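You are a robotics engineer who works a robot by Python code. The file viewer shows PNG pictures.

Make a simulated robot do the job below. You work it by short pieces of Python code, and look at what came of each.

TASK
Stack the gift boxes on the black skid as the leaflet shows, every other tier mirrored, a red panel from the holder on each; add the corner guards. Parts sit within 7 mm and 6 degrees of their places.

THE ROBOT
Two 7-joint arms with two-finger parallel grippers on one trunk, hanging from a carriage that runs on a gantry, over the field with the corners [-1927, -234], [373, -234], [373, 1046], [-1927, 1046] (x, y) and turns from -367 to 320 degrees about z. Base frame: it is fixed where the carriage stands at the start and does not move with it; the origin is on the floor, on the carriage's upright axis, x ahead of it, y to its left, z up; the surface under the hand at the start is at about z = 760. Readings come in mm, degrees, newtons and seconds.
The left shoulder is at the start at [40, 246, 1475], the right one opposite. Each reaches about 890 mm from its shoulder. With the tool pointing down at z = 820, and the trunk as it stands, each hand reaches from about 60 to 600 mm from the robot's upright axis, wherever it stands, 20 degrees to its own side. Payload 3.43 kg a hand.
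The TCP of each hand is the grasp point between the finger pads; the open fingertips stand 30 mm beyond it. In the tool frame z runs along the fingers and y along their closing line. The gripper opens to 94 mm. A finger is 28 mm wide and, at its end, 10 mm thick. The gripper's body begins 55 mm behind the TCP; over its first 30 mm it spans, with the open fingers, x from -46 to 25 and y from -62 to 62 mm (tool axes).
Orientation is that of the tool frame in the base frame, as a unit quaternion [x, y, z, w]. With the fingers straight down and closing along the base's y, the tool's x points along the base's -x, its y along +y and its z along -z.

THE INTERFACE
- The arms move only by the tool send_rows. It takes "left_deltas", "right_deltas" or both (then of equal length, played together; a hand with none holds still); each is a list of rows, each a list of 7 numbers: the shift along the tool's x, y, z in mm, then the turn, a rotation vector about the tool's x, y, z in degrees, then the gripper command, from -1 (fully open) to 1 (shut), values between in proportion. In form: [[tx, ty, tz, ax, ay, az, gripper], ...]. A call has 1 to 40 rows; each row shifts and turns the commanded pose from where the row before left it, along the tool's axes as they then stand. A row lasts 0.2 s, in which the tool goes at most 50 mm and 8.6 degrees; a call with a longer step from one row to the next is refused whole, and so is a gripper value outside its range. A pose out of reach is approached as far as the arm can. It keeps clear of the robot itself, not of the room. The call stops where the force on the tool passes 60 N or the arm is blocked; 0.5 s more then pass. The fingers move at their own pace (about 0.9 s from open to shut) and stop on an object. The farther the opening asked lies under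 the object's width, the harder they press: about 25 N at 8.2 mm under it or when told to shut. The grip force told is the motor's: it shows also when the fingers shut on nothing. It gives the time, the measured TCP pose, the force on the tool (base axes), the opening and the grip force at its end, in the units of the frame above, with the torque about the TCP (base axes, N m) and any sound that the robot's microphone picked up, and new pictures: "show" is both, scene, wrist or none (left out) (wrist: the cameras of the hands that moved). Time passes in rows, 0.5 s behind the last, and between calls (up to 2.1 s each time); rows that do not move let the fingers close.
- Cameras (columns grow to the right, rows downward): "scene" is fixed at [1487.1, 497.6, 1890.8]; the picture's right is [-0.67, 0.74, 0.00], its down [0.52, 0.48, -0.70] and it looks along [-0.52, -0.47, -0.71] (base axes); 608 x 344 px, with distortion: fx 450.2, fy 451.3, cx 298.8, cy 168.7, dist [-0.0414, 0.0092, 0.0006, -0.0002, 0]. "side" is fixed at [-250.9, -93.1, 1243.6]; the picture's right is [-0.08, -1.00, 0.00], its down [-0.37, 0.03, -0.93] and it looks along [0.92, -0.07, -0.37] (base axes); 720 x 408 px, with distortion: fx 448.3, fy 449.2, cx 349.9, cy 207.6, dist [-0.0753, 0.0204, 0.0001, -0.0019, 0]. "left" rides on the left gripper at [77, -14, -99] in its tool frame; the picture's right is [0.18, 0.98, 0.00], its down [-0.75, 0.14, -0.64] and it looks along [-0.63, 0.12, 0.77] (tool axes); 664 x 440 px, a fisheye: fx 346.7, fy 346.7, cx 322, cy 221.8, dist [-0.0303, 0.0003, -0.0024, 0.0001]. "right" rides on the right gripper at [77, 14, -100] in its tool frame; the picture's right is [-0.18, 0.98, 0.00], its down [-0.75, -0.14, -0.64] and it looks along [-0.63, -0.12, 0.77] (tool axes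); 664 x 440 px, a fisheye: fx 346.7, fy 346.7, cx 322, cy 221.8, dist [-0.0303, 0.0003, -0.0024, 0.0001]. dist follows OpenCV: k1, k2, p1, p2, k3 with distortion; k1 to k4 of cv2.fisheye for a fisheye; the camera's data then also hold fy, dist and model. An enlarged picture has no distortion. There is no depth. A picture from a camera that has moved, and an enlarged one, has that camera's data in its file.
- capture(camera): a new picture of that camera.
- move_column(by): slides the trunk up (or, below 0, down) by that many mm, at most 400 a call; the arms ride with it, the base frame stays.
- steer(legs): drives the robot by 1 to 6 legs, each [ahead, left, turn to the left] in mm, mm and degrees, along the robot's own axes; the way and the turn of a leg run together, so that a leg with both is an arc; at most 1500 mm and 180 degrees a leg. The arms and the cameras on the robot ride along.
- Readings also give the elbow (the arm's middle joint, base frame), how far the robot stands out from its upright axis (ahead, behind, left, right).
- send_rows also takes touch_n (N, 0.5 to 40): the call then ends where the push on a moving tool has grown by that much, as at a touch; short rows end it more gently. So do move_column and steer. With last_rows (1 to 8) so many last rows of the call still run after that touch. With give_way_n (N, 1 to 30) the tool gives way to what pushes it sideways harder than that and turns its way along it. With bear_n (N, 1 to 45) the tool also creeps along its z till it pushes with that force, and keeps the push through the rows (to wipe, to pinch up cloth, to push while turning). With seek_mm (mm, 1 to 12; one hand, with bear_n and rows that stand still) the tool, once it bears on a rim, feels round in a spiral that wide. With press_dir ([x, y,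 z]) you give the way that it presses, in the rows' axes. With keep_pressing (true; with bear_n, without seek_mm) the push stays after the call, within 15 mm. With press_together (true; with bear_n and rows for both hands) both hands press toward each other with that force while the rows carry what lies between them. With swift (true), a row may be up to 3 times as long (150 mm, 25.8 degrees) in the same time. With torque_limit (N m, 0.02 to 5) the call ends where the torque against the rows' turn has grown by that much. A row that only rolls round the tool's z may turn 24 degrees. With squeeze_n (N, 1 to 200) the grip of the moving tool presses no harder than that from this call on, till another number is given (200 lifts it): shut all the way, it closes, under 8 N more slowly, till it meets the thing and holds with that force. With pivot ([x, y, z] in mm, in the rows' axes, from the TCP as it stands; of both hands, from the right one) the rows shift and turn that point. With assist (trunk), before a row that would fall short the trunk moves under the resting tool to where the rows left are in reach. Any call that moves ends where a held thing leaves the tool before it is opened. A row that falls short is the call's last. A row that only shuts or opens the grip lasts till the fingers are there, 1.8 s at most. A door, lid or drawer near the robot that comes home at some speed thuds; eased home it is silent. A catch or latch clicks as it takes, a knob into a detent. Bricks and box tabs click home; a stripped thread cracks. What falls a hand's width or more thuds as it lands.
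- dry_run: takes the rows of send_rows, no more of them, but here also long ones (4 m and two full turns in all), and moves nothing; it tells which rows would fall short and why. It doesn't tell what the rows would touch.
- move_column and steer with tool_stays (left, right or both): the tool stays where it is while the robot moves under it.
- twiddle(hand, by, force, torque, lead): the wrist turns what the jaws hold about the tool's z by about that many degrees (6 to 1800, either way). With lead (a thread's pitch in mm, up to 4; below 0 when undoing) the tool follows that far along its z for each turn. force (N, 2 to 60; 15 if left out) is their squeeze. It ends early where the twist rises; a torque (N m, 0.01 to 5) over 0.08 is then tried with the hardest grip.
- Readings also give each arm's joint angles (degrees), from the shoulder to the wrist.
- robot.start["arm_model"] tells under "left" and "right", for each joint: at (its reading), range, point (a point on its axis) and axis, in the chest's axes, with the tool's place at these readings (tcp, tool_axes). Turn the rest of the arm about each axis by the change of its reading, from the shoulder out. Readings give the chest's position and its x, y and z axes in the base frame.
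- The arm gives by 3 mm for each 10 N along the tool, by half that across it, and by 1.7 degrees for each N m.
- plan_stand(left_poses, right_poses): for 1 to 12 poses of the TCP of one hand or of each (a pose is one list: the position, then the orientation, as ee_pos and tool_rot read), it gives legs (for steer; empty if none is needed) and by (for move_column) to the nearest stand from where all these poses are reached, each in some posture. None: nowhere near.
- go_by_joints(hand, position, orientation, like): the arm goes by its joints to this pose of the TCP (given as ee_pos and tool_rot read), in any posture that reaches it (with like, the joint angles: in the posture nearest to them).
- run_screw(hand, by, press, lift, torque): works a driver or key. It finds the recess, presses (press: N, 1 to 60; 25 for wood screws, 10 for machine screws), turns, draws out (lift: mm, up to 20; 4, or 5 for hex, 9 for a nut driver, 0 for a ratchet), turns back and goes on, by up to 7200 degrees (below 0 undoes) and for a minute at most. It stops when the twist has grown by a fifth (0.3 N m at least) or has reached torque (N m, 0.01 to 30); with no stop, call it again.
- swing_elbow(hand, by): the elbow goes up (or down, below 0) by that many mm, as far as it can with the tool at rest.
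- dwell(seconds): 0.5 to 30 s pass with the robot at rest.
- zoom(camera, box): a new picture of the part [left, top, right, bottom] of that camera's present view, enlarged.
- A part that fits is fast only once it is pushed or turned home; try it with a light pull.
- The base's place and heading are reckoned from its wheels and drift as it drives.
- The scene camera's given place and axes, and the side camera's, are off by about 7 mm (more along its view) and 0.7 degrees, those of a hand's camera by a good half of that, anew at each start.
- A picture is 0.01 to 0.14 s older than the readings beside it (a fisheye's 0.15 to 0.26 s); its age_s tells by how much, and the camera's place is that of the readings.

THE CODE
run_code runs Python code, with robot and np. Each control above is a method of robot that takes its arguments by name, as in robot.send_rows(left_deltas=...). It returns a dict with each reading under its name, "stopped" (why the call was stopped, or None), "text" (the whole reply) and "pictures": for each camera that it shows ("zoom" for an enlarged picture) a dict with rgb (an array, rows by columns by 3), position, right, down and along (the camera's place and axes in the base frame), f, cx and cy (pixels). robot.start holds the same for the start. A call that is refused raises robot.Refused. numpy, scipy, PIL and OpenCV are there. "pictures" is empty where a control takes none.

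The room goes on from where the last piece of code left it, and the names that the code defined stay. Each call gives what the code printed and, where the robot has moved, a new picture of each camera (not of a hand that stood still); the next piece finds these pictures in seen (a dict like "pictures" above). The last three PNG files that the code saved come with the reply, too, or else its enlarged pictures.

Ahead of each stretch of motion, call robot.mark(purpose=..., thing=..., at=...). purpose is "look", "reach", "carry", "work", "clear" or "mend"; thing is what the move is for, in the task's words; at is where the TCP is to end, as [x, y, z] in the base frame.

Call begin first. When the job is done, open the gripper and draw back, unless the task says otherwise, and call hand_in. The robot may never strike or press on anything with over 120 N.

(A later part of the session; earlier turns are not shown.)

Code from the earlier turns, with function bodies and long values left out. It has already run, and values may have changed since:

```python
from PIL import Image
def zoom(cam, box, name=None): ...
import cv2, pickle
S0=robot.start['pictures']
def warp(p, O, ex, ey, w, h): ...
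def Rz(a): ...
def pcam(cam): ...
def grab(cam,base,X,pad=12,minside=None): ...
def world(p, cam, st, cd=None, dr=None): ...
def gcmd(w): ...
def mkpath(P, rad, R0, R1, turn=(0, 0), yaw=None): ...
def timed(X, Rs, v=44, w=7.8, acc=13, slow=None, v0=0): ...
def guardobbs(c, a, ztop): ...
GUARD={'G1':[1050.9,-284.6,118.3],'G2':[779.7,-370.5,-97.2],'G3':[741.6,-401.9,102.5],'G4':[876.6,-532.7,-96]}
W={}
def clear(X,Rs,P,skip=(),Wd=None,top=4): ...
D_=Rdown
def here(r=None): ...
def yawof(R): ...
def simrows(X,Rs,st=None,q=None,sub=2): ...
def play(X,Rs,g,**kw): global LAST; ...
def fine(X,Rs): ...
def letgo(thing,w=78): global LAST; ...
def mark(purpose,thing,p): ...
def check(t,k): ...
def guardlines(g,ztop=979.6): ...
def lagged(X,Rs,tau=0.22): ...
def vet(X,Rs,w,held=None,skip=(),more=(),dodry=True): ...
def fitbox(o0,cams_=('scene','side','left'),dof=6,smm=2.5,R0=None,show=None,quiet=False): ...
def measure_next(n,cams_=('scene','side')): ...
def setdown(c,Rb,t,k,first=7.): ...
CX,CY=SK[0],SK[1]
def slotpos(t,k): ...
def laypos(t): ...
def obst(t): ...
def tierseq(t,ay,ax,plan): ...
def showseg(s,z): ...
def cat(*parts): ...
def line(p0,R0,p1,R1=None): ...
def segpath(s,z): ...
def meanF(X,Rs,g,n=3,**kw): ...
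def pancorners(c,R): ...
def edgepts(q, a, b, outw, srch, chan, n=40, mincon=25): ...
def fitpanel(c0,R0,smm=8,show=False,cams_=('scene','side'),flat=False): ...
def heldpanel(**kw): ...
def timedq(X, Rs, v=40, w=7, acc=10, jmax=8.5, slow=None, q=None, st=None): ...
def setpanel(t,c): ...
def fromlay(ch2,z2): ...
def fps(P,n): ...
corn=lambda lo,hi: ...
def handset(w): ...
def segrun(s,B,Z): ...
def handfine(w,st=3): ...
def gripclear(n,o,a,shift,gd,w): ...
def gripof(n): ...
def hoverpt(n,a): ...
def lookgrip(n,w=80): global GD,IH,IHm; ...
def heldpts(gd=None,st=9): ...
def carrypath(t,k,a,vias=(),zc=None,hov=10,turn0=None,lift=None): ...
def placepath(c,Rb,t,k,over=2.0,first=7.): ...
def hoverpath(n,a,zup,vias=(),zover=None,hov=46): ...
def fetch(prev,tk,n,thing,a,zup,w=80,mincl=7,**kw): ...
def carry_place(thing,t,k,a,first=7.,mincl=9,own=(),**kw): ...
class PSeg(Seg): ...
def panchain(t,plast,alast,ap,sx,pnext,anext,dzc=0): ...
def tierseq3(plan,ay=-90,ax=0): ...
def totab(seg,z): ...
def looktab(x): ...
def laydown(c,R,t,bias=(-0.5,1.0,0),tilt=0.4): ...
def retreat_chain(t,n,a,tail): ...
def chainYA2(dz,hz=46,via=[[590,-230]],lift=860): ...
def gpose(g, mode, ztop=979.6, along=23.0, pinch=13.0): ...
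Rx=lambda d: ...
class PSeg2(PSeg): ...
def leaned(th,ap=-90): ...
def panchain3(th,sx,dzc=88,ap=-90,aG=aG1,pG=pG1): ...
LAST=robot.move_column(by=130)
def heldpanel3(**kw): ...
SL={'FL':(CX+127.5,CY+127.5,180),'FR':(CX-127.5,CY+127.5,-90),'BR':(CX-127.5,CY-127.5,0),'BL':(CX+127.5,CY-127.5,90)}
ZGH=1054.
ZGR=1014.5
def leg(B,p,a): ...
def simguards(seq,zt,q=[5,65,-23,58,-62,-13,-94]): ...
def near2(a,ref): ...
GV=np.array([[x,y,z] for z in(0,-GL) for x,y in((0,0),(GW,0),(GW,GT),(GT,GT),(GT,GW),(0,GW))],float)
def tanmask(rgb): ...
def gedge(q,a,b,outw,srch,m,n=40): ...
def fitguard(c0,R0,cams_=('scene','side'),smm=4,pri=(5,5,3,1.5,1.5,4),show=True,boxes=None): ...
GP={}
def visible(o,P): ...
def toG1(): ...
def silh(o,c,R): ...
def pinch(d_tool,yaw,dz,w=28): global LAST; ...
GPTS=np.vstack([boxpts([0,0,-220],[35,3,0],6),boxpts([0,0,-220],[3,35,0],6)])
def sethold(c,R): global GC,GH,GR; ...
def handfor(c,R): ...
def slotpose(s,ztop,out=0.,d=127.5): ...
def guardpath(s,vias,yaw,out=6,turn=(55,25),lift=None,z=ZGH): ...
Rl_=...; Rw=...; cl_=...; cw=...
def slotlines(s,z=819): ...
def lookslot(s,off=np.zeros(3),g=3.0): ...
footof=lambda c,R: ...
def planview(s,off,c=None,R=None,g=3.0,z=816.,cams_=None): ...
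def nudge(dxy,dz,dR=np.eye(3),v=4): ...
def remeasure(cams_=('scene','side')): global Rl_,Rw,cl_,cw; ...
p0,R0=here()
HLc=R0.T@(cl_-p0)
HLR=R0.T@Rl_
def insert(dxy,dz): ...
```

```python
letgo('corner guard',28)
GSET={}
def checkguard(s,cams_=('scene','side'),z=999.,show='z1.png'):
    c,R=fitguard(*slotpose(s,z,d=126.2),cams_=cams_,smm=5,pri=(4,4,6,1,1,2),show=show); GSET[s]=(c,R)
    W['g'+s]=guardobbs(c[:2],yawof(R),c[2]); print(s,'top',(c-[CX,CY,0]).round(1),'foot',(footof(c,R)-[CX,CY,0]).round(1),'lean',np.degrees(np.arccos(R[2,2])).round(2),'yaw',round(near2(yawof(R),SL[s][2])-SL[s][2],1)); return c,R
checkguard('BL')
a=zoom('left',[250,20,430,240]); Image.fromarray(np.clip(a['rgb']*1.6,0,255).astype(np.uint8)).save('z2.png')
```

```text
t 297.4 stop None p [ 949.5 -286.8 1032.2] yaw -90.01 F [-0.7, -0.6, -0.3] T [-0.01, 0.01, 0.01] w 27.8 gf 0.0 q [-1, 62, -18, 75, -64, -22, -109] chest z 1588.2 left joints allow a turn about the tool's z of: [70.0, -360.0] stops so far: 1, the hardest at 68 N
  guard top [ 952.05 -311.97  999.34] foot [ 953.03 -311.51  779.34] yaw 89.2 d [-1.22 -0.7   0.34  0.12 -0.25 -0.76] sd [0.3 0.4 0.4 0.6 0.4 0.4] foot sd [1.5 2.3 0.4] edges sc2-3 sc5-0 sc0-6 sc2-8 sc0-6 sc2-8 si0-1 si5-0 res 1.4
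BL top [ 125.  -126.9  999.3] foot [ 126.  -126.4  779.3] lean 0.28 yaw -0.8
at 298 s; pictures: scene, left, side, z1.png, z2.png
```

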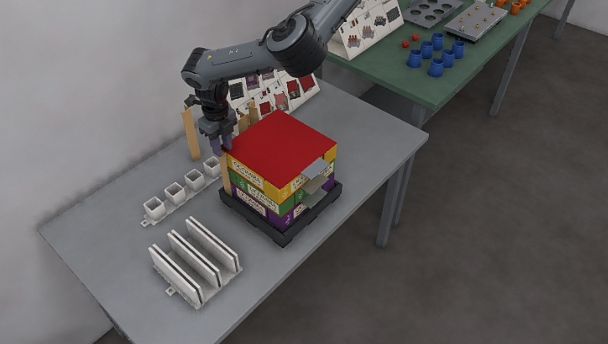

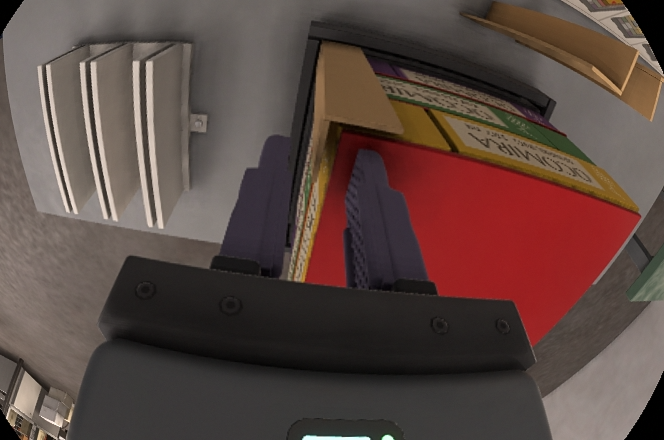

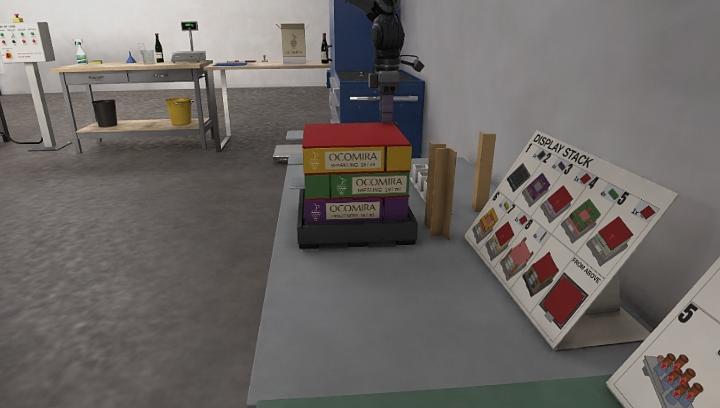

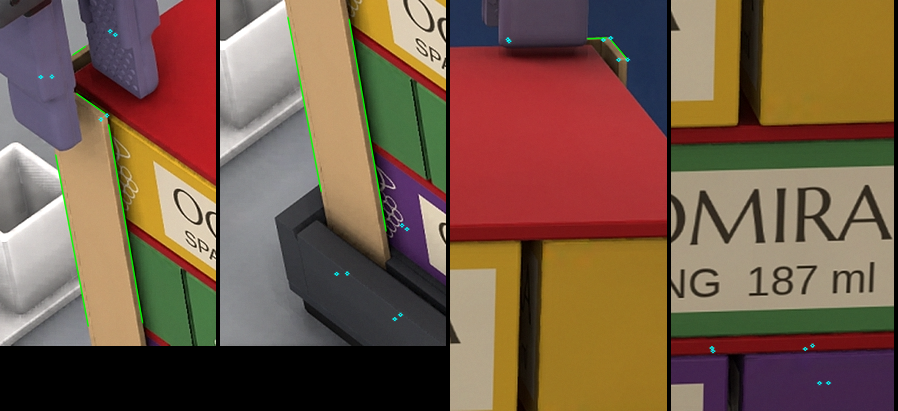

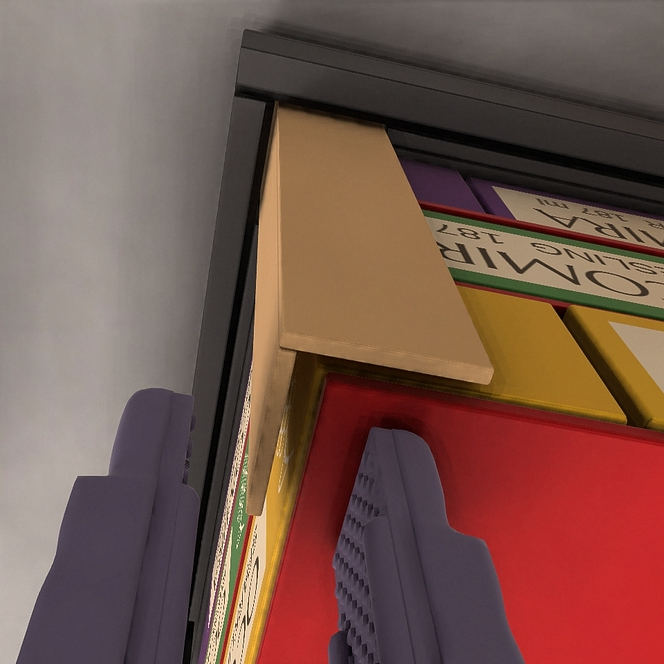

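```python
def measureguard(g,cams_=('scene','side'),show=False):
    c,R=fitguard(np.r_[GUARD[g][:2],979.2],Rz(GUARD[g][2]),cams_=cams_,smm=3,pri=(3,3,.7,.05,.05,4),show=show); GP[g]=(c,R); GUARD[g]=[c[0],c[1],yawof(R)]; W[g]=guardobbs(c[:2],yawof(R),c[2]); return c,R
def toguard(g,m,yaw,vias=(),zup=1060,hov=38,turn=(18,25)):
    p0,R0=here(); pg,a=gpose(GUARD[g],m); ph=pg+[0,0,hov]; zo=max(zup,ph[2]+14)
    P=[p0,np.r_[p0[:2],zup]]+[np.r_[v,zup][:3] for v in vias]+[np.r_[ph[:2],zo],ph]; d=[np.linalg.norm(P[i+1]-P[i]) for i in range(len(P)-1)]
    rad=[(d[0]-6,min(45,d[1]*0.48))]+[(min(70,d[i]*0.5),min(70,d[i+1]*0.5)) for i in range(1,len(P)-3)]+[(min(50,d[-2]*0.48),min(30,d[-1]))]
    X,Rs=mkpath(P,rad,R0,D_(a),turn=turn,yaw=near2(a-yawof(R0),yaw)); return timedq(X,Rs,v=42,w=7.8,acc=12,jmax=10,slow=(8,14,15,16))
measureguard('G3',show='z1.png'); measureguard('G2',show='z2.png')
X,Rs=toguard('G3','B',100); pg,a=gpose(GUARD['G3'],'B'); ph,ah=gpose(SL['BR'],'B',ZGH); pr,_=gpose(SL['BR'],'B',ZGR)
tail=[(pg,D_(a)),(pg+[-8,0,70],D_(a)),([665,-375,1071],D_(-40)),(ph,D_(ah)),(pr,D_(ah))]
vet(X,Rs,28,more=tail)
print(simrows(np.vstack([X,[t[0] for t in tail]]),np.concatenate([Rs,[t[1] for t in tail]]))[1])
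```

```text
guard top [ 741.76 -403.11  978.78] foot [ 741.5  -402.84  758.78] yaw 102.1 d [ 0.16 -1.21 -0.42  0.07  0.07 -0.42] sd [0.3 0.2 0.2 0.1 0.1 0.4] foot sd [0.3 0.2 0.2] edges sc2-3 sc5-0 sc0-6 sc2-8 sc4-10 si0-1 si5-0 si5-11 si8-9 si9-10 si5-11 res 2.4
  guard top [ 779.04 -370.41  978.83] foot [ 778.98 -370.29  758.83] yaw -95.6 d [-0.66  0.09 -0.37  0.03  0.01  1.6 ] sd [0.2 0.2 0.1 0.  0.  0.3] foot sd [0.2 0.2 0.1] edges sc0-1 sc3-4 sc0-6 sc2-8 sc4-10 si2-3 si3-4 si5-11 si6-7 si11-6 si5-11 res 1.9
19 rows end [21, 37, -29, 77, -79, -48, 16] err 0.0 cam 142 mar J5:0 J2min 37 jstep 10 links gBL:165
 hand [('P2', 3.1, '0.00'), ('gBL', 8.1, '0.00'), ('T23', 8.2, '0.00'), ('G3', 26.5, '0.98')]
  every row is in reach
end [21, 57, -58, 103, -64, -37, -66] err 0.4 cam 141 mar J5:0 J2min 35 jstep 48 links G3:150
at 298 s; pictures: scene, side, z1.png, z2.png
```

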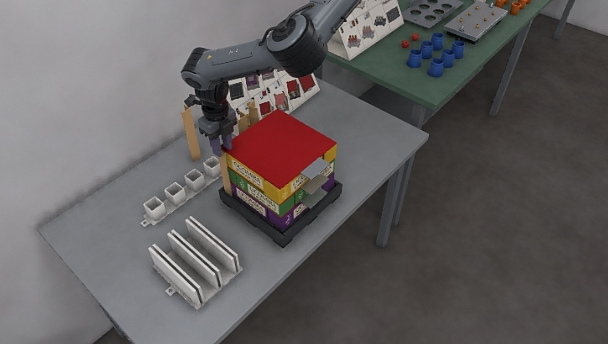

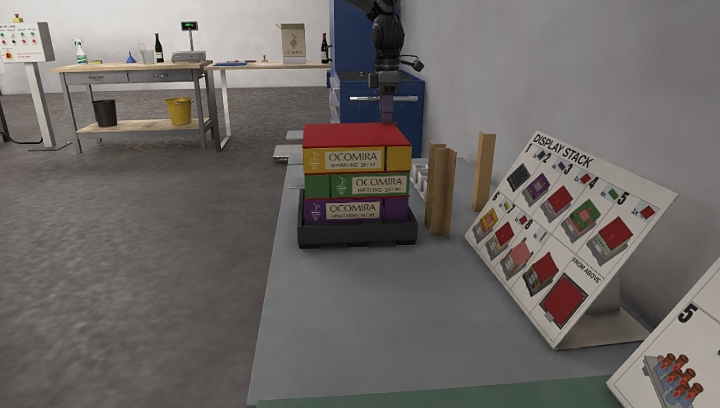

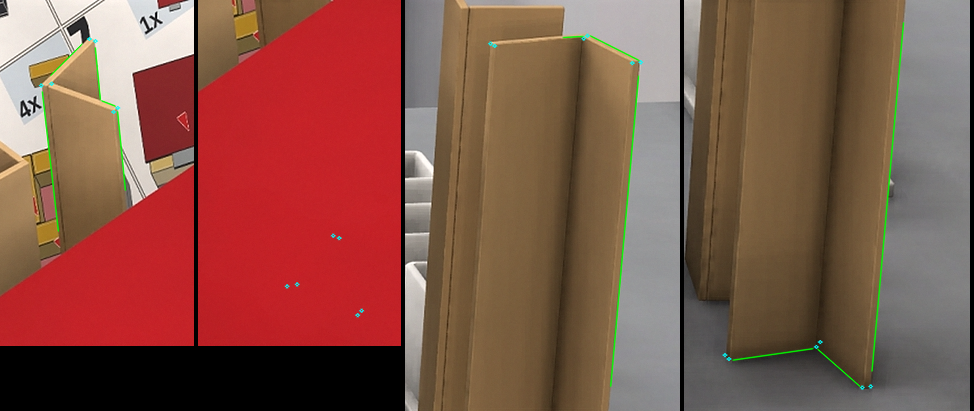

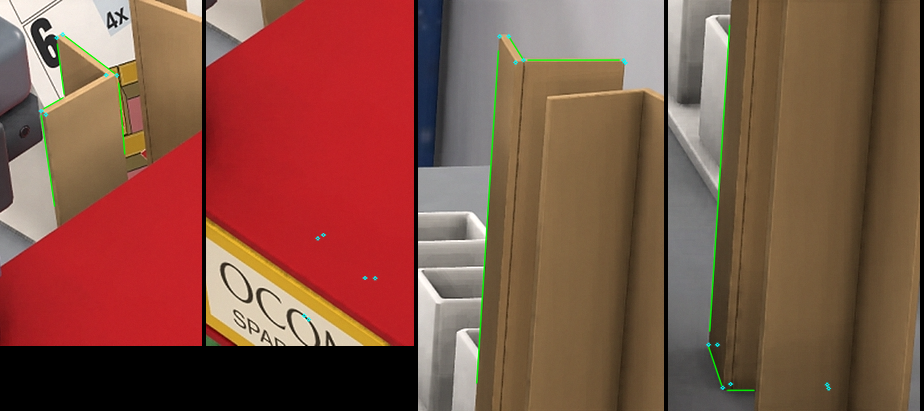

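```python
def lookguard(g,m):
    global cl_,Rl_
    p0,R0=here(); cl_,Rl_=fitguard(GP[g][0]-[0,0,2],GP[g][1],cams_=('left',),smm=7,pri=(6,6,3,.4,.4,3),show=False)
    cl_,Rl_=fitguard(cl_,Rl_,cams_=('left',),smm=3,pri=(6,6,4,.4,.4,3),show='z1.png'); e=R0.T@(cl_-p0); print('  corner in hand',e.round(2),'world-hand',(GP[g][0]-cl_).round(1))
    c=GP[g][0]; pz=grab('side',world(S0['side'],'side',0),np.array([p0+[0,40,20],p0+[0,-40,20],p0+[0,40,-75],p0+[0,-40,-75]]),pad=2); s_=0.13
    im,_=warp(world(pz,'side',0),[p0[0],p0[1]+45,p0[2]+10],[0,-s_,0],[0,0,-s_],700,700); im=np.clip(im*2.0,0,255).astype(np.uint8)
    q=dict(world(pz,'side',0)); o=q['position']
    for sy in(1,-1):
        P=p0+np.array([[14,sy*14,30],[-14,sy*14,30],[-14,sy*24,30],[14,sy*24,30]])@R0.T; P=o+(P-o)*((p0[0]-o[0])/(P[:,0]-o[0]))[:,None]
        cv2.polylines(im,[(np.c_[p0[1]+45-P[:,1],p0[2]+10-P[:,2]]/s_*16).astype(np.int32)],True,(0,255,255),1,cv2.LINE_AA,4)
    Image.fromarray(im).save('z2.png'); return e
mark('reach','corner guard',pg); r=play(X,Rs,gcmd(28)); checkguard('BL',show=False); e=lookguard('G3','B')
```

```text
t 301.8 stop None p [ 721.6 -407.3 1034.4] yaw 12.16 F [-0.6, -0.7, -0.8] T [-0.01, 0.0, -0.02] w 27.8 gf 0.0 q [31, 44, -49, 78, -74, -36, 24] chest z 1587.6 | off [ 2.67 -0.83 -0.2 ] rot [ 0.25 -0.2   0.08] left joints allow a turn about the tool's z of: [210.0, -160.0] stops so far: 1, the hardest at 68 N
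  guard top [ 952.7  -312.06  999.24] foot [ 952.16 -312.57  779.24] yaw 89.3 d [-0.58 -0.79  0.24 -0.13  0.14 -0.67] sd [0.2 0.3 0.2 0.4 0.3 0.3] foot sd [1.  1.5 0.2] edges sc2-3 sc5-0 sc0-6 sc2-8 sc0-6 sc2-8 si0-1 si5-0 res 0.8
BL top [ 125.6 -127.   999.2] foot [ 125.1 -127.5  779.2] lean 0.19 yaw -0.7
  guard top [ 736.48 -403.07  975.55] foot [ 736.88 -402.46  755.55] yaw 102.3 d [-5.28  0.03 -1.23  0.09 -0.17  0.19] sd [0.3 0.1 1.  0.1 0.1 0.3] foot sd [0.2 0.3 1. ] edges le2-3 le5-0 le6-7 le0-6 le1-7 le4-10 res 0.9
  guard top [ 736.38 -403.06  975.23] foot [ 736.85 -402.44  755.24] yaw 102.3 d [-0.1   0.01 -0.31  0.   -0.02  0.03] sd [0.3 0.1 1.  0.1 0.1 0.3] foot sd [0.2 0.3 1. ] edges le2-3 le5-0 le6-7 le0-6 le1-7 le4-10 res 0.2
  corner in hand [15.05 -0.81 59.24] world-hand [ 5.4 -0.   3.5]
at 302 s; pictures: scene, left, side, z1.png, z2.png
```

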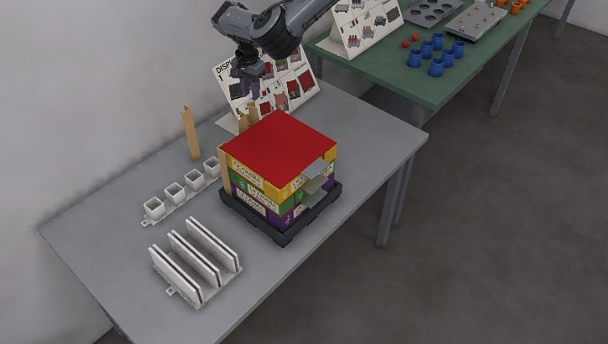

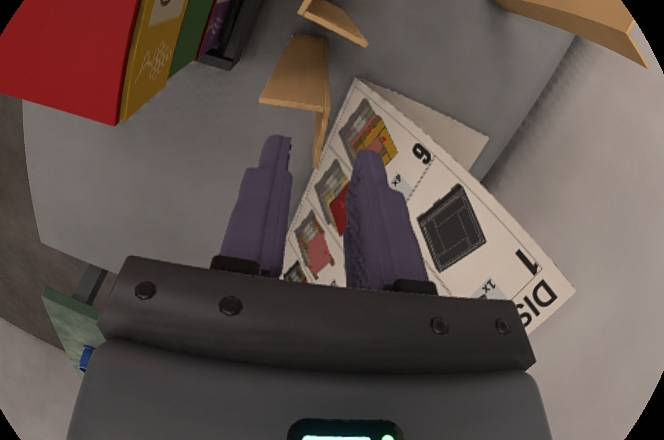

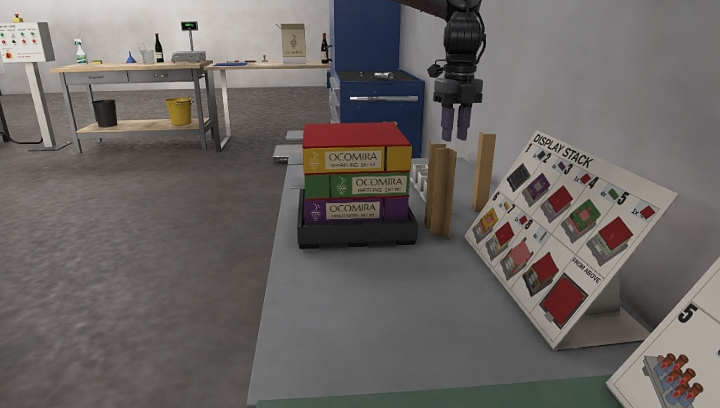

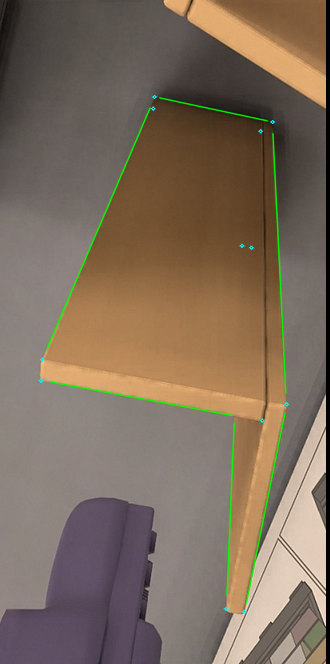

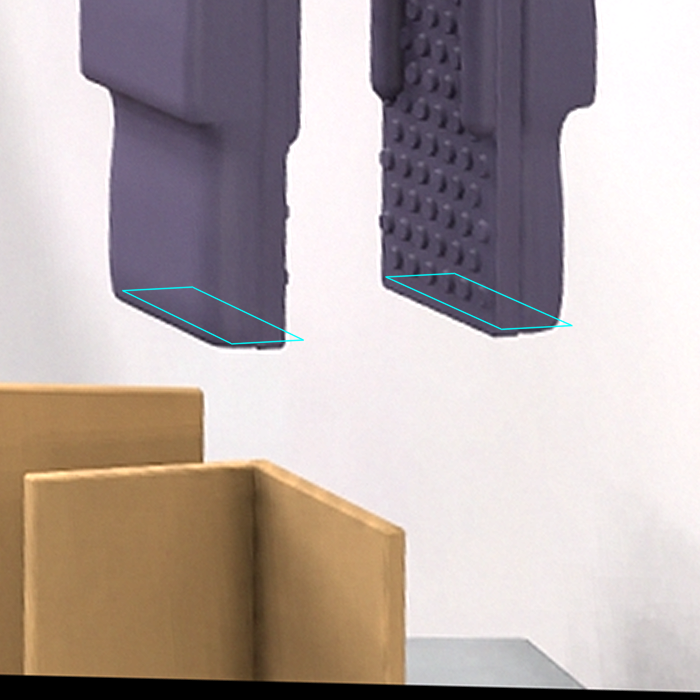

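```python
def holdguard(g):
    global HLc,HLR,cl_,Rl_
    p0,R0=here(); cl_,Rl_=fitguard(cl_,Rl_,cams_=('left',),smm=4,pri=(6,6,4,1,1,4),show='z2.png'); HLc=R0.T@(cl_-p0); HLR=R0.T@Rl_; print('  hand cam: corner',HLc.round(2),'axis',HLR[:,2].round(3))
    c,R=fitguard(*GP[g],smm=3,pri=(3,3,.5,.4,.4,2),show='z1.png'); sethold(c,R); del W[g]
ok=pinch([-7.7,-2.0],12.2,37.0)
if ok and 1<LAST['left_width']<3.5:
    holdguard('G3')
    for vias,turn in (([[672,-385]],(70,30)),([[660,-375]],(70,30))):
        X,Rs=guardpath('BR',vias,-102,turn=turn); vet(X,Rs,3,GH)
```

```text
t 304.0 stop None p [ 712.7 -408.8  997.2] yaw 12.05 F [0.3, 0.5, -0.8] T [0.01, -0.01, -0.01] w 27.8 gf 0.1 q [30, 41, -51, 73, -66, -36, 18] chest z 1587.6 | off [-0.95 -1.83 -0.2 ] rot [-0.02  0.23 -0.15] left joints allow a turn about the tool's z of: [230.0, -330.0] stops so far: 1, the hardest at 68 N
t 304.8 stop None p [ 712.3 -408.9  997.2] yaw 12.05 F [-0.1, 0.1, 0.4] T [0.01, -0.02, -0.02] w 1.7 gf 24.5 q [30, 41, -51, 73, -66, -36, 18] chest z 1587.6 left joints allow a turn about the tool's z of: [230.0, -330.0] stops so far: 1, the hardest at 68 N
  guard top [ 736.1  -401.97  977.83] foot [ 736.64 -403.06  757.84] yaw 102.1 d [-0.28  1.09  2.6  -0.45 -0.02 -0.19] sd [0.3 0.1 0.8 0.1 0.1 0.5] foot sd [0.3 0.3 0.8] edges le2-3 le5-0 le6-7 le0-6 le1-7 res 0.6
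  hand cam: corner [24.77 -1.78 19.27] axis [-0.01 -0.01 -1.  ]
  guard top [ 741.04 -401.97  979.1 ] foot [ 739.86 -402.35  759.1 ] yaw 101.2 d [-0.72  1.14  0.32 -0.17  0.24 -0.91] sd [0.3 0.2 0.2 0.1 0.2 0.5] foot sd [0.6 0.3 0.2] edges sc2-3 sc5-0 sc0-6 sc2-8 si5-11 si8-9 si9-10 si1-7 si5-11 res 1.4
  guard in hand [29.59 -0.76 17.99] axis [ 0. -0. -1.]
25 rows end [28, 60, -62, 110, -70, -35, -56] err 0.0 cam 152 mar J5:4 J2min 41 jstep 6 links P2:158
 hand [('P2', 43.0, '0.98'), ('T22', 48.1, '0.98'), ('G2', 48.8, '0.00'), ('T21', 56.8, '0.98')]
 held [('T22', 9.6, '0.98'), ('P2', 9.7, '0.98'), ('P0', 10.0, '0.98'), ('T11', 10.9, '0.98'), ('T02', 11.0, '0.98'), ('P1', 11.0, '0.98')]
  every row is in reach
24 rows end [28, 60, -62, 110, -70, -35, -56] err 0.0 cam 152 mar J5:4 J2min 41 jstep 7 links P2:158
 hand [('P2', 43.0, '0.98'), ('T22', 48.1, '0.98'), ('G2', 48.8, '0.00'), ('T21', 56.8, '0.98')]
 held [('T22', 9.6, '0.98'), ('P2', 9.7, '0.98'), ('P0', 10.0, '0.98'), ('T11', 10.9, '0.98'), ('T02', 11.0, '0.98'), ('P1', 11.0, '0.98')]
  every row is in reach
at 305 s; pictures: scene, left, side, z2.png, z1.png
```

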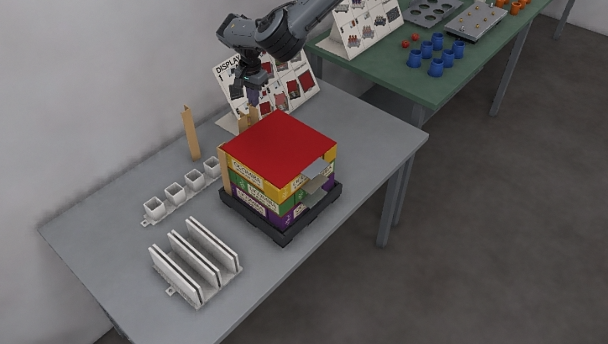

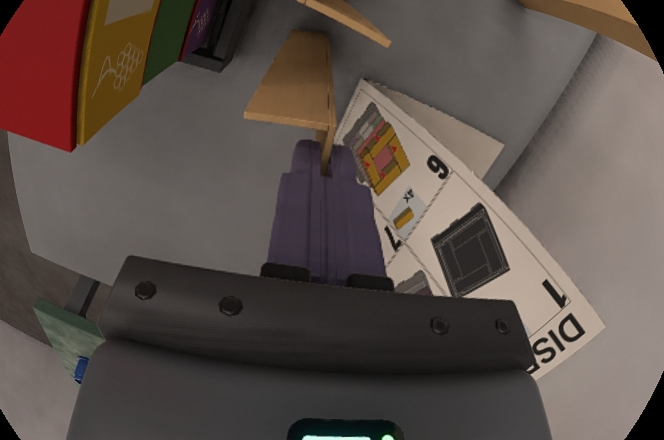

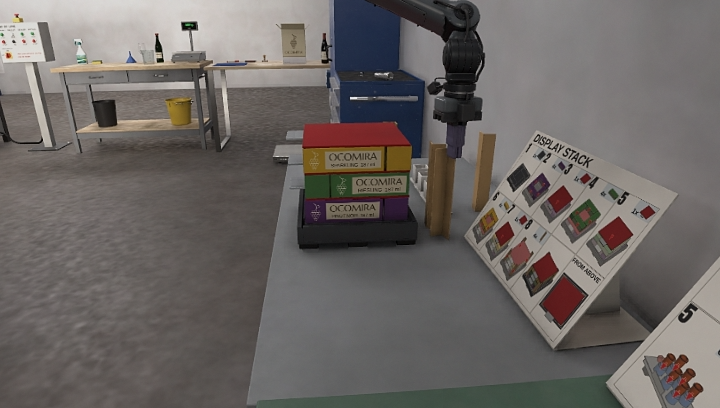

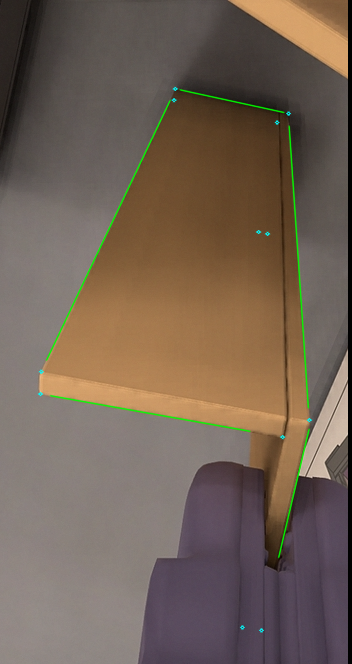

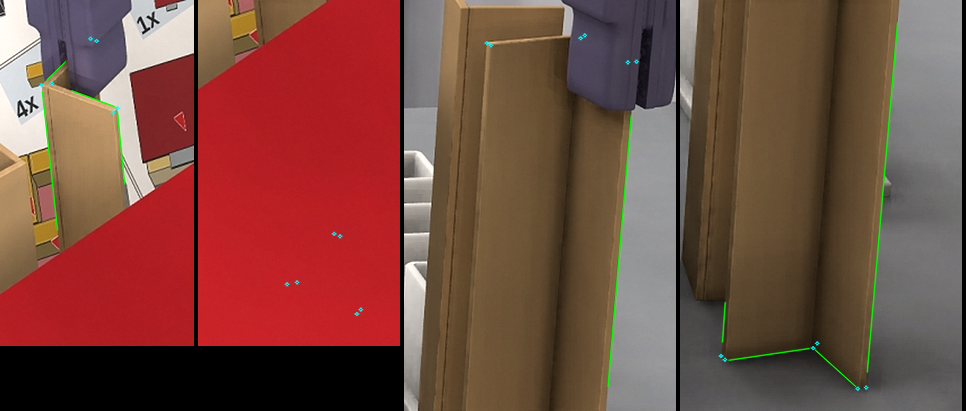

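```python
OFFW=np.zeros(3)
def sethold2(c,R,gc):
    global GC,GR,GH,OFFW
    p0,R0=here(); GC=np.array(gc,float); GR=R0.T@R; GH=GC+GPTS@GR.T; OFFW=c-(p0+R0@GC); print('  hand offset',OFFW.round(1))
def handfor(c,R): Rh=R@GR.T; return c-Rh@GC-OFFW,Rh
def remeasure(cams_=('scene','side'),smm=4):
    global cw,Rw,cl_,Rl_,OFFW,GR
    p0,R0=here(); cw,Rw=fitguard(p0+R0@GC+OFFW,R0@GR,cams_=cams_,smm=smm,pri=(4,4,2,.5,.5,1.5),show='z2.png'); OFFW=cw-(p0+R0@GC); GR=R0.T@Rw
    cl_,Rl_=fitguard(p0+R0@HLc,R0@HLR,cams_=('left',),smm=4,pri=(3,3,2,.5,.5,1.5),show='z3.png'); print('  foot from centre',(footof(cw,Rw)-[CX,CY,816]).round(2),'offset',OFFW.round(1))
sethold2(np.array([741.2,-402.0,979.0]),Rx(-0.25)@Rz(102),[25.5,1.5,18])
X,Rs=guardpath('BR',[[664,-382]],-102,turn=(70,30),out=7); ok,ca,cb=vet(X+OFFW*0,Rs,3,GH); print(clear(*fine(X+OFFW,Rs),GH,skip=['table'],top=8),clear(*lagged(X+OFFW,Rs),GH,skip=['table'],top=8))
cmin=min(v[0] for k,v in clear(*lagged(X+OFFW,Rs),GH,skip=['table']))
if ok and cmin>8:
    mark('carry','corner guard',handfor(*slotpose('BR',ZGR))[0]); r=play(X,Rs,1.0); remeasure(smm=6); planview('BR',footof(cw,Rw)-footof(cl_,Rl_),cw,Rw)
```

```text
hand offset [ 3.7  3.  -0.1]
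25 rows end [29, 59, -62, 108, -72, -35, -57] err 0.0 cam 152 mar J5:4 J2min 41 jstep 6 links P2:158
 hand [('P2', 43.5, '0.98'), ('T22', 48.6, '0.98'), ('G2', 48.8, '0.00'), ('T21', 61.9, '0.98')]
 held [('T22', 13.6, '0.98'), ('P0', 14.0, '0.98'), ('P2', 14.4, '0.98'), ('T11', 15.0, '0.98'), ('P1', 15.0, '0.98'), ('T02', 15.7, '0.98')]
  every row is in reach
[('T22', (10.6, 62)), ('P2', (10.7, 62)), ('P0', (11.0, 62)), ('T11', (11.9, 62)), ('T02', (12.0, 62)), ('P1', (12.0, 62)), ('skid', (18.0, 56)), ('G2', (34.5, 0))] [('T22', (10.7, 144)), ('P2', (10.8, 144)), ('P0', (11.2, 144)), ('T02', (12.1, 144)), ('T11', (12.1, 144)), ('P1', (12.1, 144)), ('skid', (18.0, 123)), ('G2', (34.5, 0))]
t 310.2 stop None p [ 688.5 -295.6 1072.2] yaw -89.37 F [-0.3, 0.1, -0.2] T [0.01, 0.03, 0.0] w 1.8 gf 24.8 q [41, 61, -79, 110, -65, -32, -53] chest z 1588.0 | off [-1.73  1.58  0.02] rot [-0.42 -0.14  0.59] left joints allow a turn about the tool's z of: [120.0, -230.0] stops so far: 1, the hardest at 68 N
  guard top [ 688.71 -322.5  1054.43] foot [ 687.86 -323.37  834.44] yaw -0.3 d [-2.44 -4.37  0.23  0.19  0.36 -0.91] sd [0.4 0.2 0.3 0.1 0.3 0.6] foot sd [0.8 0.3 0.3] edges sc0-1 sc1-7 sc5-11 si0-1 si0-6 si4-10 si11-6 si0-6 si4-10 res 1.6
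  guard top [ 690.03 -321.08 1053.51] foot [ 691.52 -322.76  833.52] yaw 0.4 d [-0.72 -0.68  0.46  0.12 -0.31 -0.26] sd [0.1 0.4 0.8 0.1 0.1 0.5] foot sd [0.3 0.3 0.8] edges le2-3 le5-0 le6-7 le0-6 le1-7 res 0.6
  foot from centre [-139.22 -138.3    18.44] offset [ 1.3 -1.3  0.1]
at 310 s; pictures: scene, left, side, z2.png, z3.png, z1.png
```

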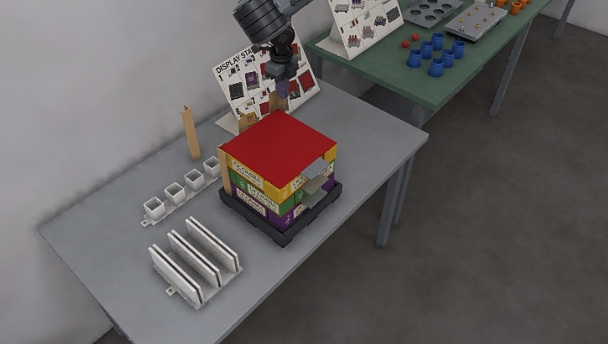

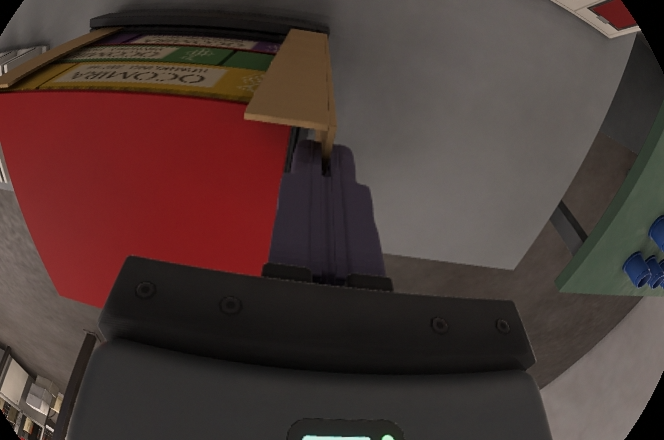

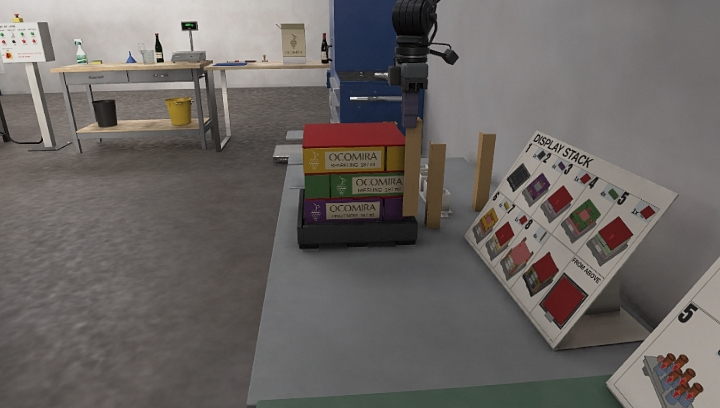

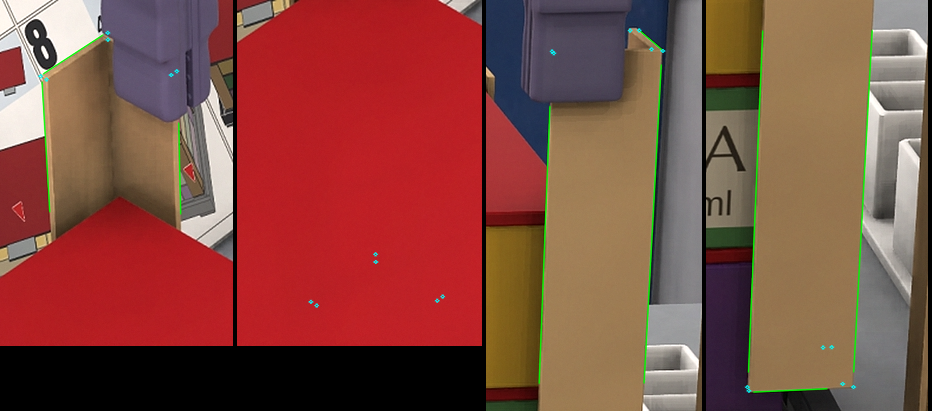

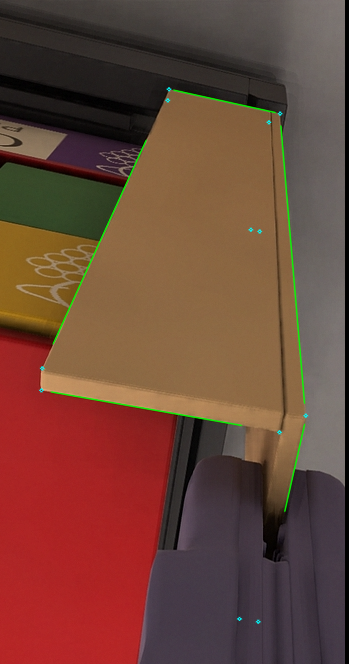

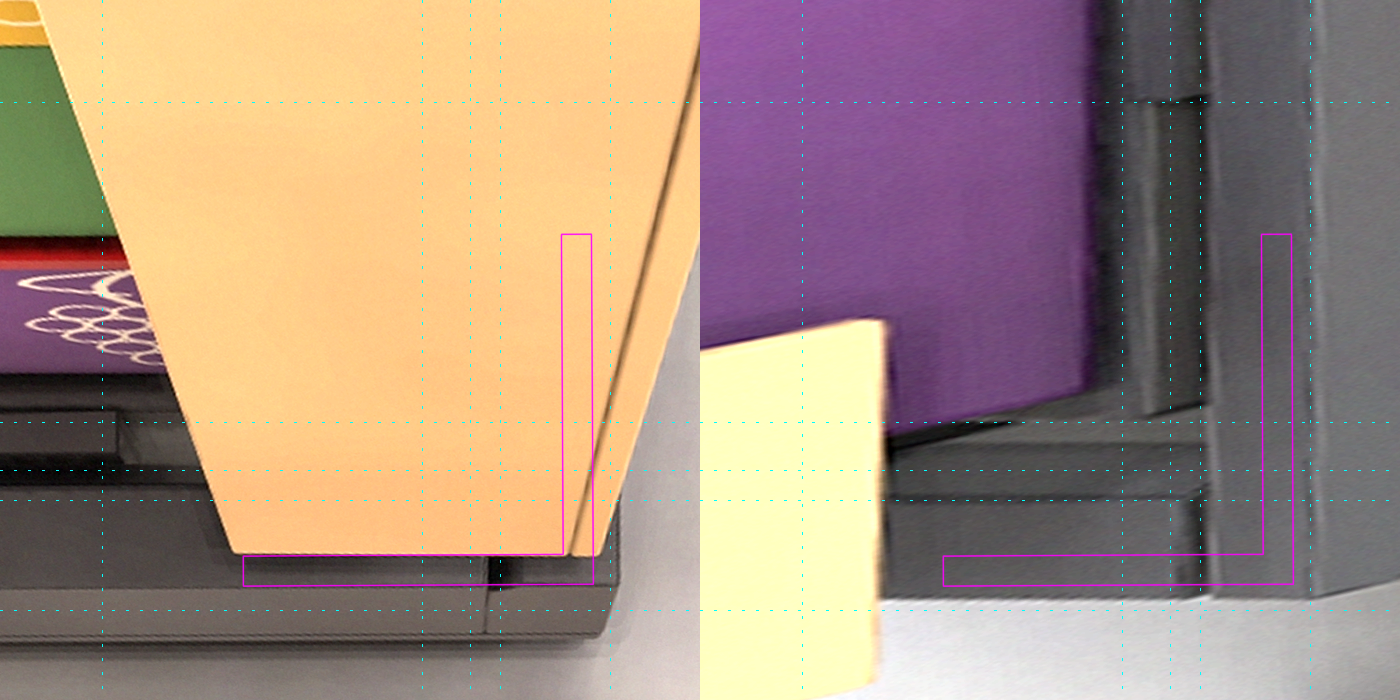

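```python
p0,R0=here(); HLc=R0.T@(cl_-p0); HLR=R0.T@Rl_
r=nudge([10.9,11.4],12.5,v=6); remeasure(); planview('BR',footof(cw,Rw)-footof(cl_,Rl_),cw,Rw)
```

```text
t 311.7 stop None p [ 699.5 -285.  1059.5] yaw -89.85 F [1.0, 0.3, -0.2] T [0.04, -0.01, 0.01] w 1.8 gf 25.1 q [39, 62, -79, 109, -62, -32, -56] chest z 1588.0 | off [ 0.  -0.8 -0.2] rot [ 0.16 -0.   -0.49] left joints allow a turn about the tool's z of: [120.0, -230.0] stops so far: 1, the hardest at 68 N
  guard top [ 701.57 -311.69 1043.05] foot [ 699.75 -312.23  823.06] yaw 1.3 d [ 2.17  0.15  1.39 -0.07  0.25  2.09] sd [0.5 0.2 0.3 0.1 0.3 0.8] foot sd [0.9 0.3 0.3] edges sc0-1 sc1-7 sc5-11 si0-1 si0-6 si2-8 si4-10 si11-6 si0-6 si4-10 res 3.1
  guard top [ 699.97 -311.19 1040.36] foot [ 701.54 -312.85  820.37] yaw -0.0 d [-0.74 -0.75 -0.37 -0.16 -0.02  0.02] sd [0.1 0.4 0.7 0.1 0.1 0.5] foot sd [0.3 0.3 0.7] edges le2-3 le5-0 le6-7 le0-6 le1-7 res 0.4
  foot from centre [-127.33 -127.16    7.06] offset [ 3.4 -1.2  1.5]
at 312 s; pictures: scene, left, side, z2.png, z3.png, z1.png
```

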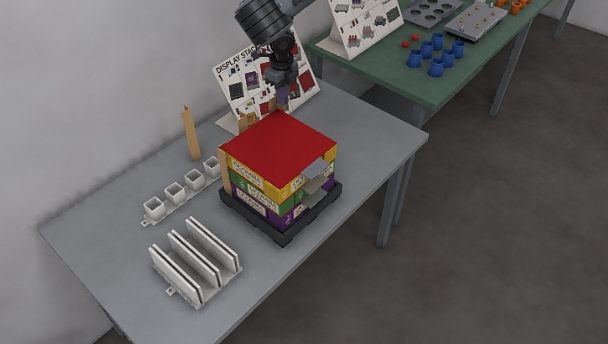

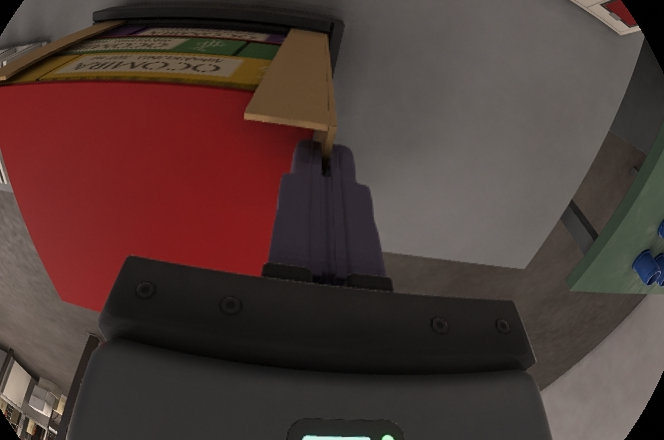

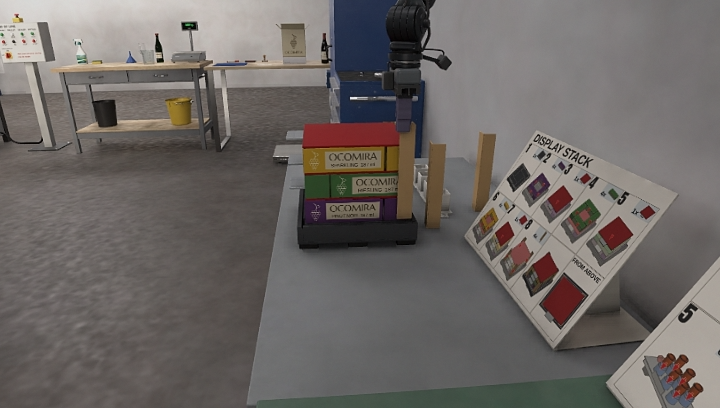

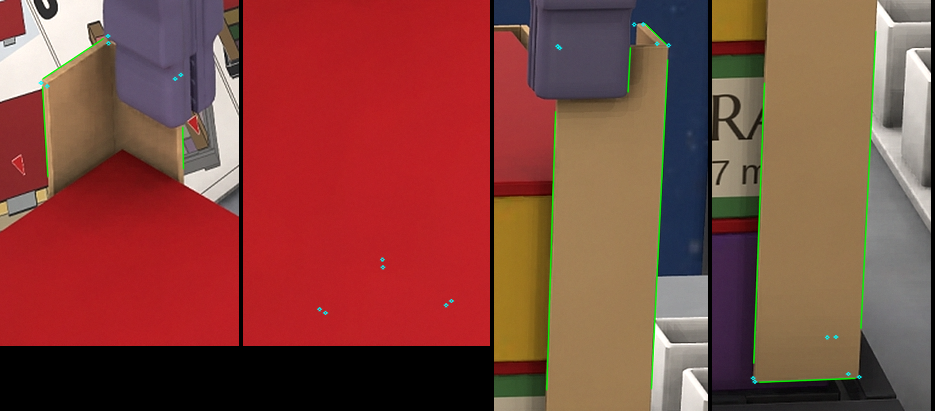

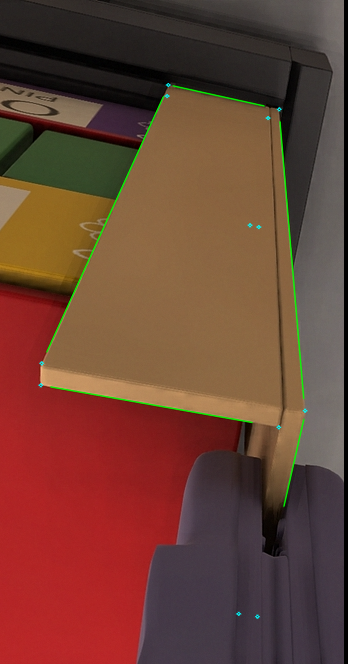

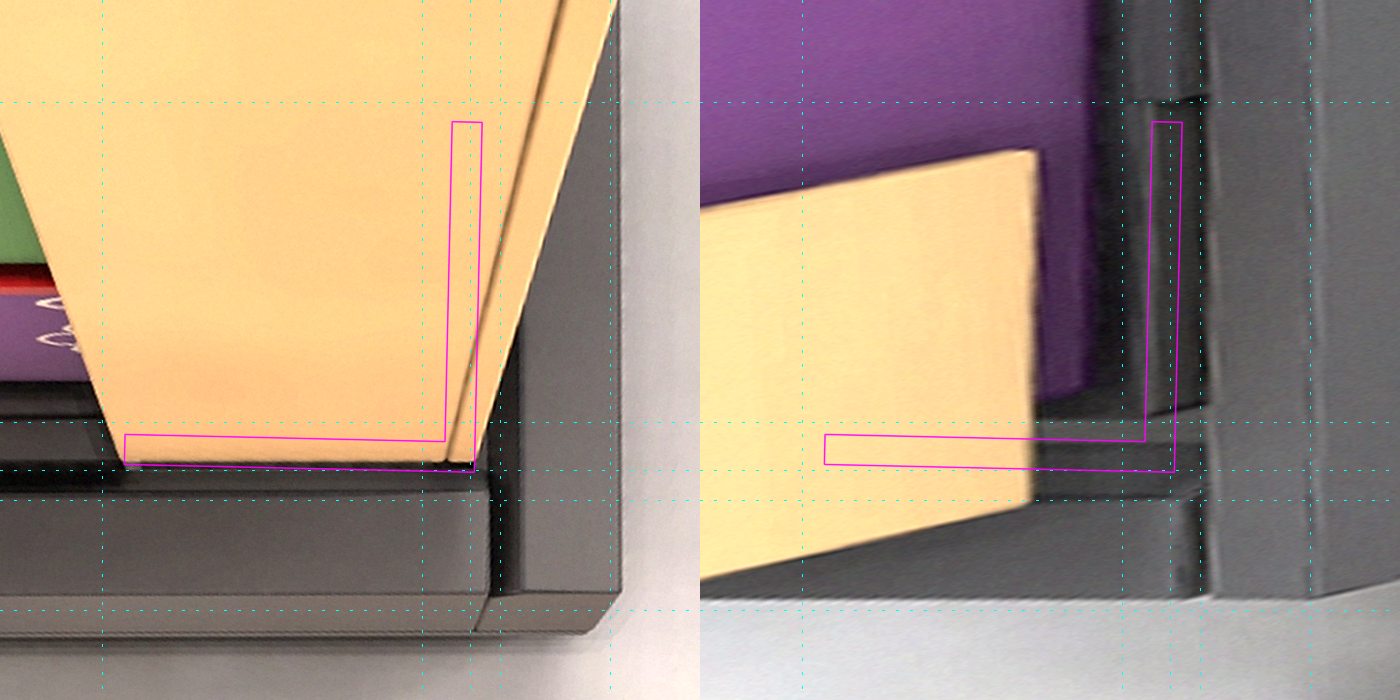

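```python
GR=here()[1].T@Rz(0.1); OFFW=np.array([2.2,-1.2,0.7])
r=insert([-1.2,0],27.4); remeasure()
```

```text
t 314.1 stop None p [ 701.3 -285.2 1032.8] yaw -89.85 F [-0.3, -0.3, -0.5] T [0.04, 0.02, -0.02] w 1.8 gf 25.0 q [37, 60, -80, 104, -57, -32, -60] chest z 1588.0 | off [ 3.  -0.2  0.7] rot [0. 0. 0.] left joints allow a turn about the tool's z of: [120.0, -240.0] stops so far: 1, the hardest at 68 N
  guard top [ 703.11 -311.84 1014.78] foot [ 703.08 -312.34  794.78] yaw -0.1 d [ 0.97  0.07 -0.75 -0.13  0.01 -0.2 ] sd [0.6 0.2 0.3 0.2 0.5 0.7] foot sd [1.9 0.5 0.3] edges sc0-1 sc5-0 si0-1 si0-6 si0-6 res 0.4
  guard top [ 699.01 -311.57 1014.15] foot [ 700.19 -312.54  794.15] yaw 0.1 d [-3.5  -0.92  0.12  0.02  0.08  0.12] sd [0.1 0.3 0.7 0.3 0.1 0.6] foot sd [0.4 0.9 0.7] edges le2-3 le5-0 le0-6 le1-7 res 1.2
  foot from centre [-124.   -127.27  -21.22] offset [ 3.2 -1.1 -0. ]
at 314 s; pictures: scene, left, side, z2.png, z3.png
```

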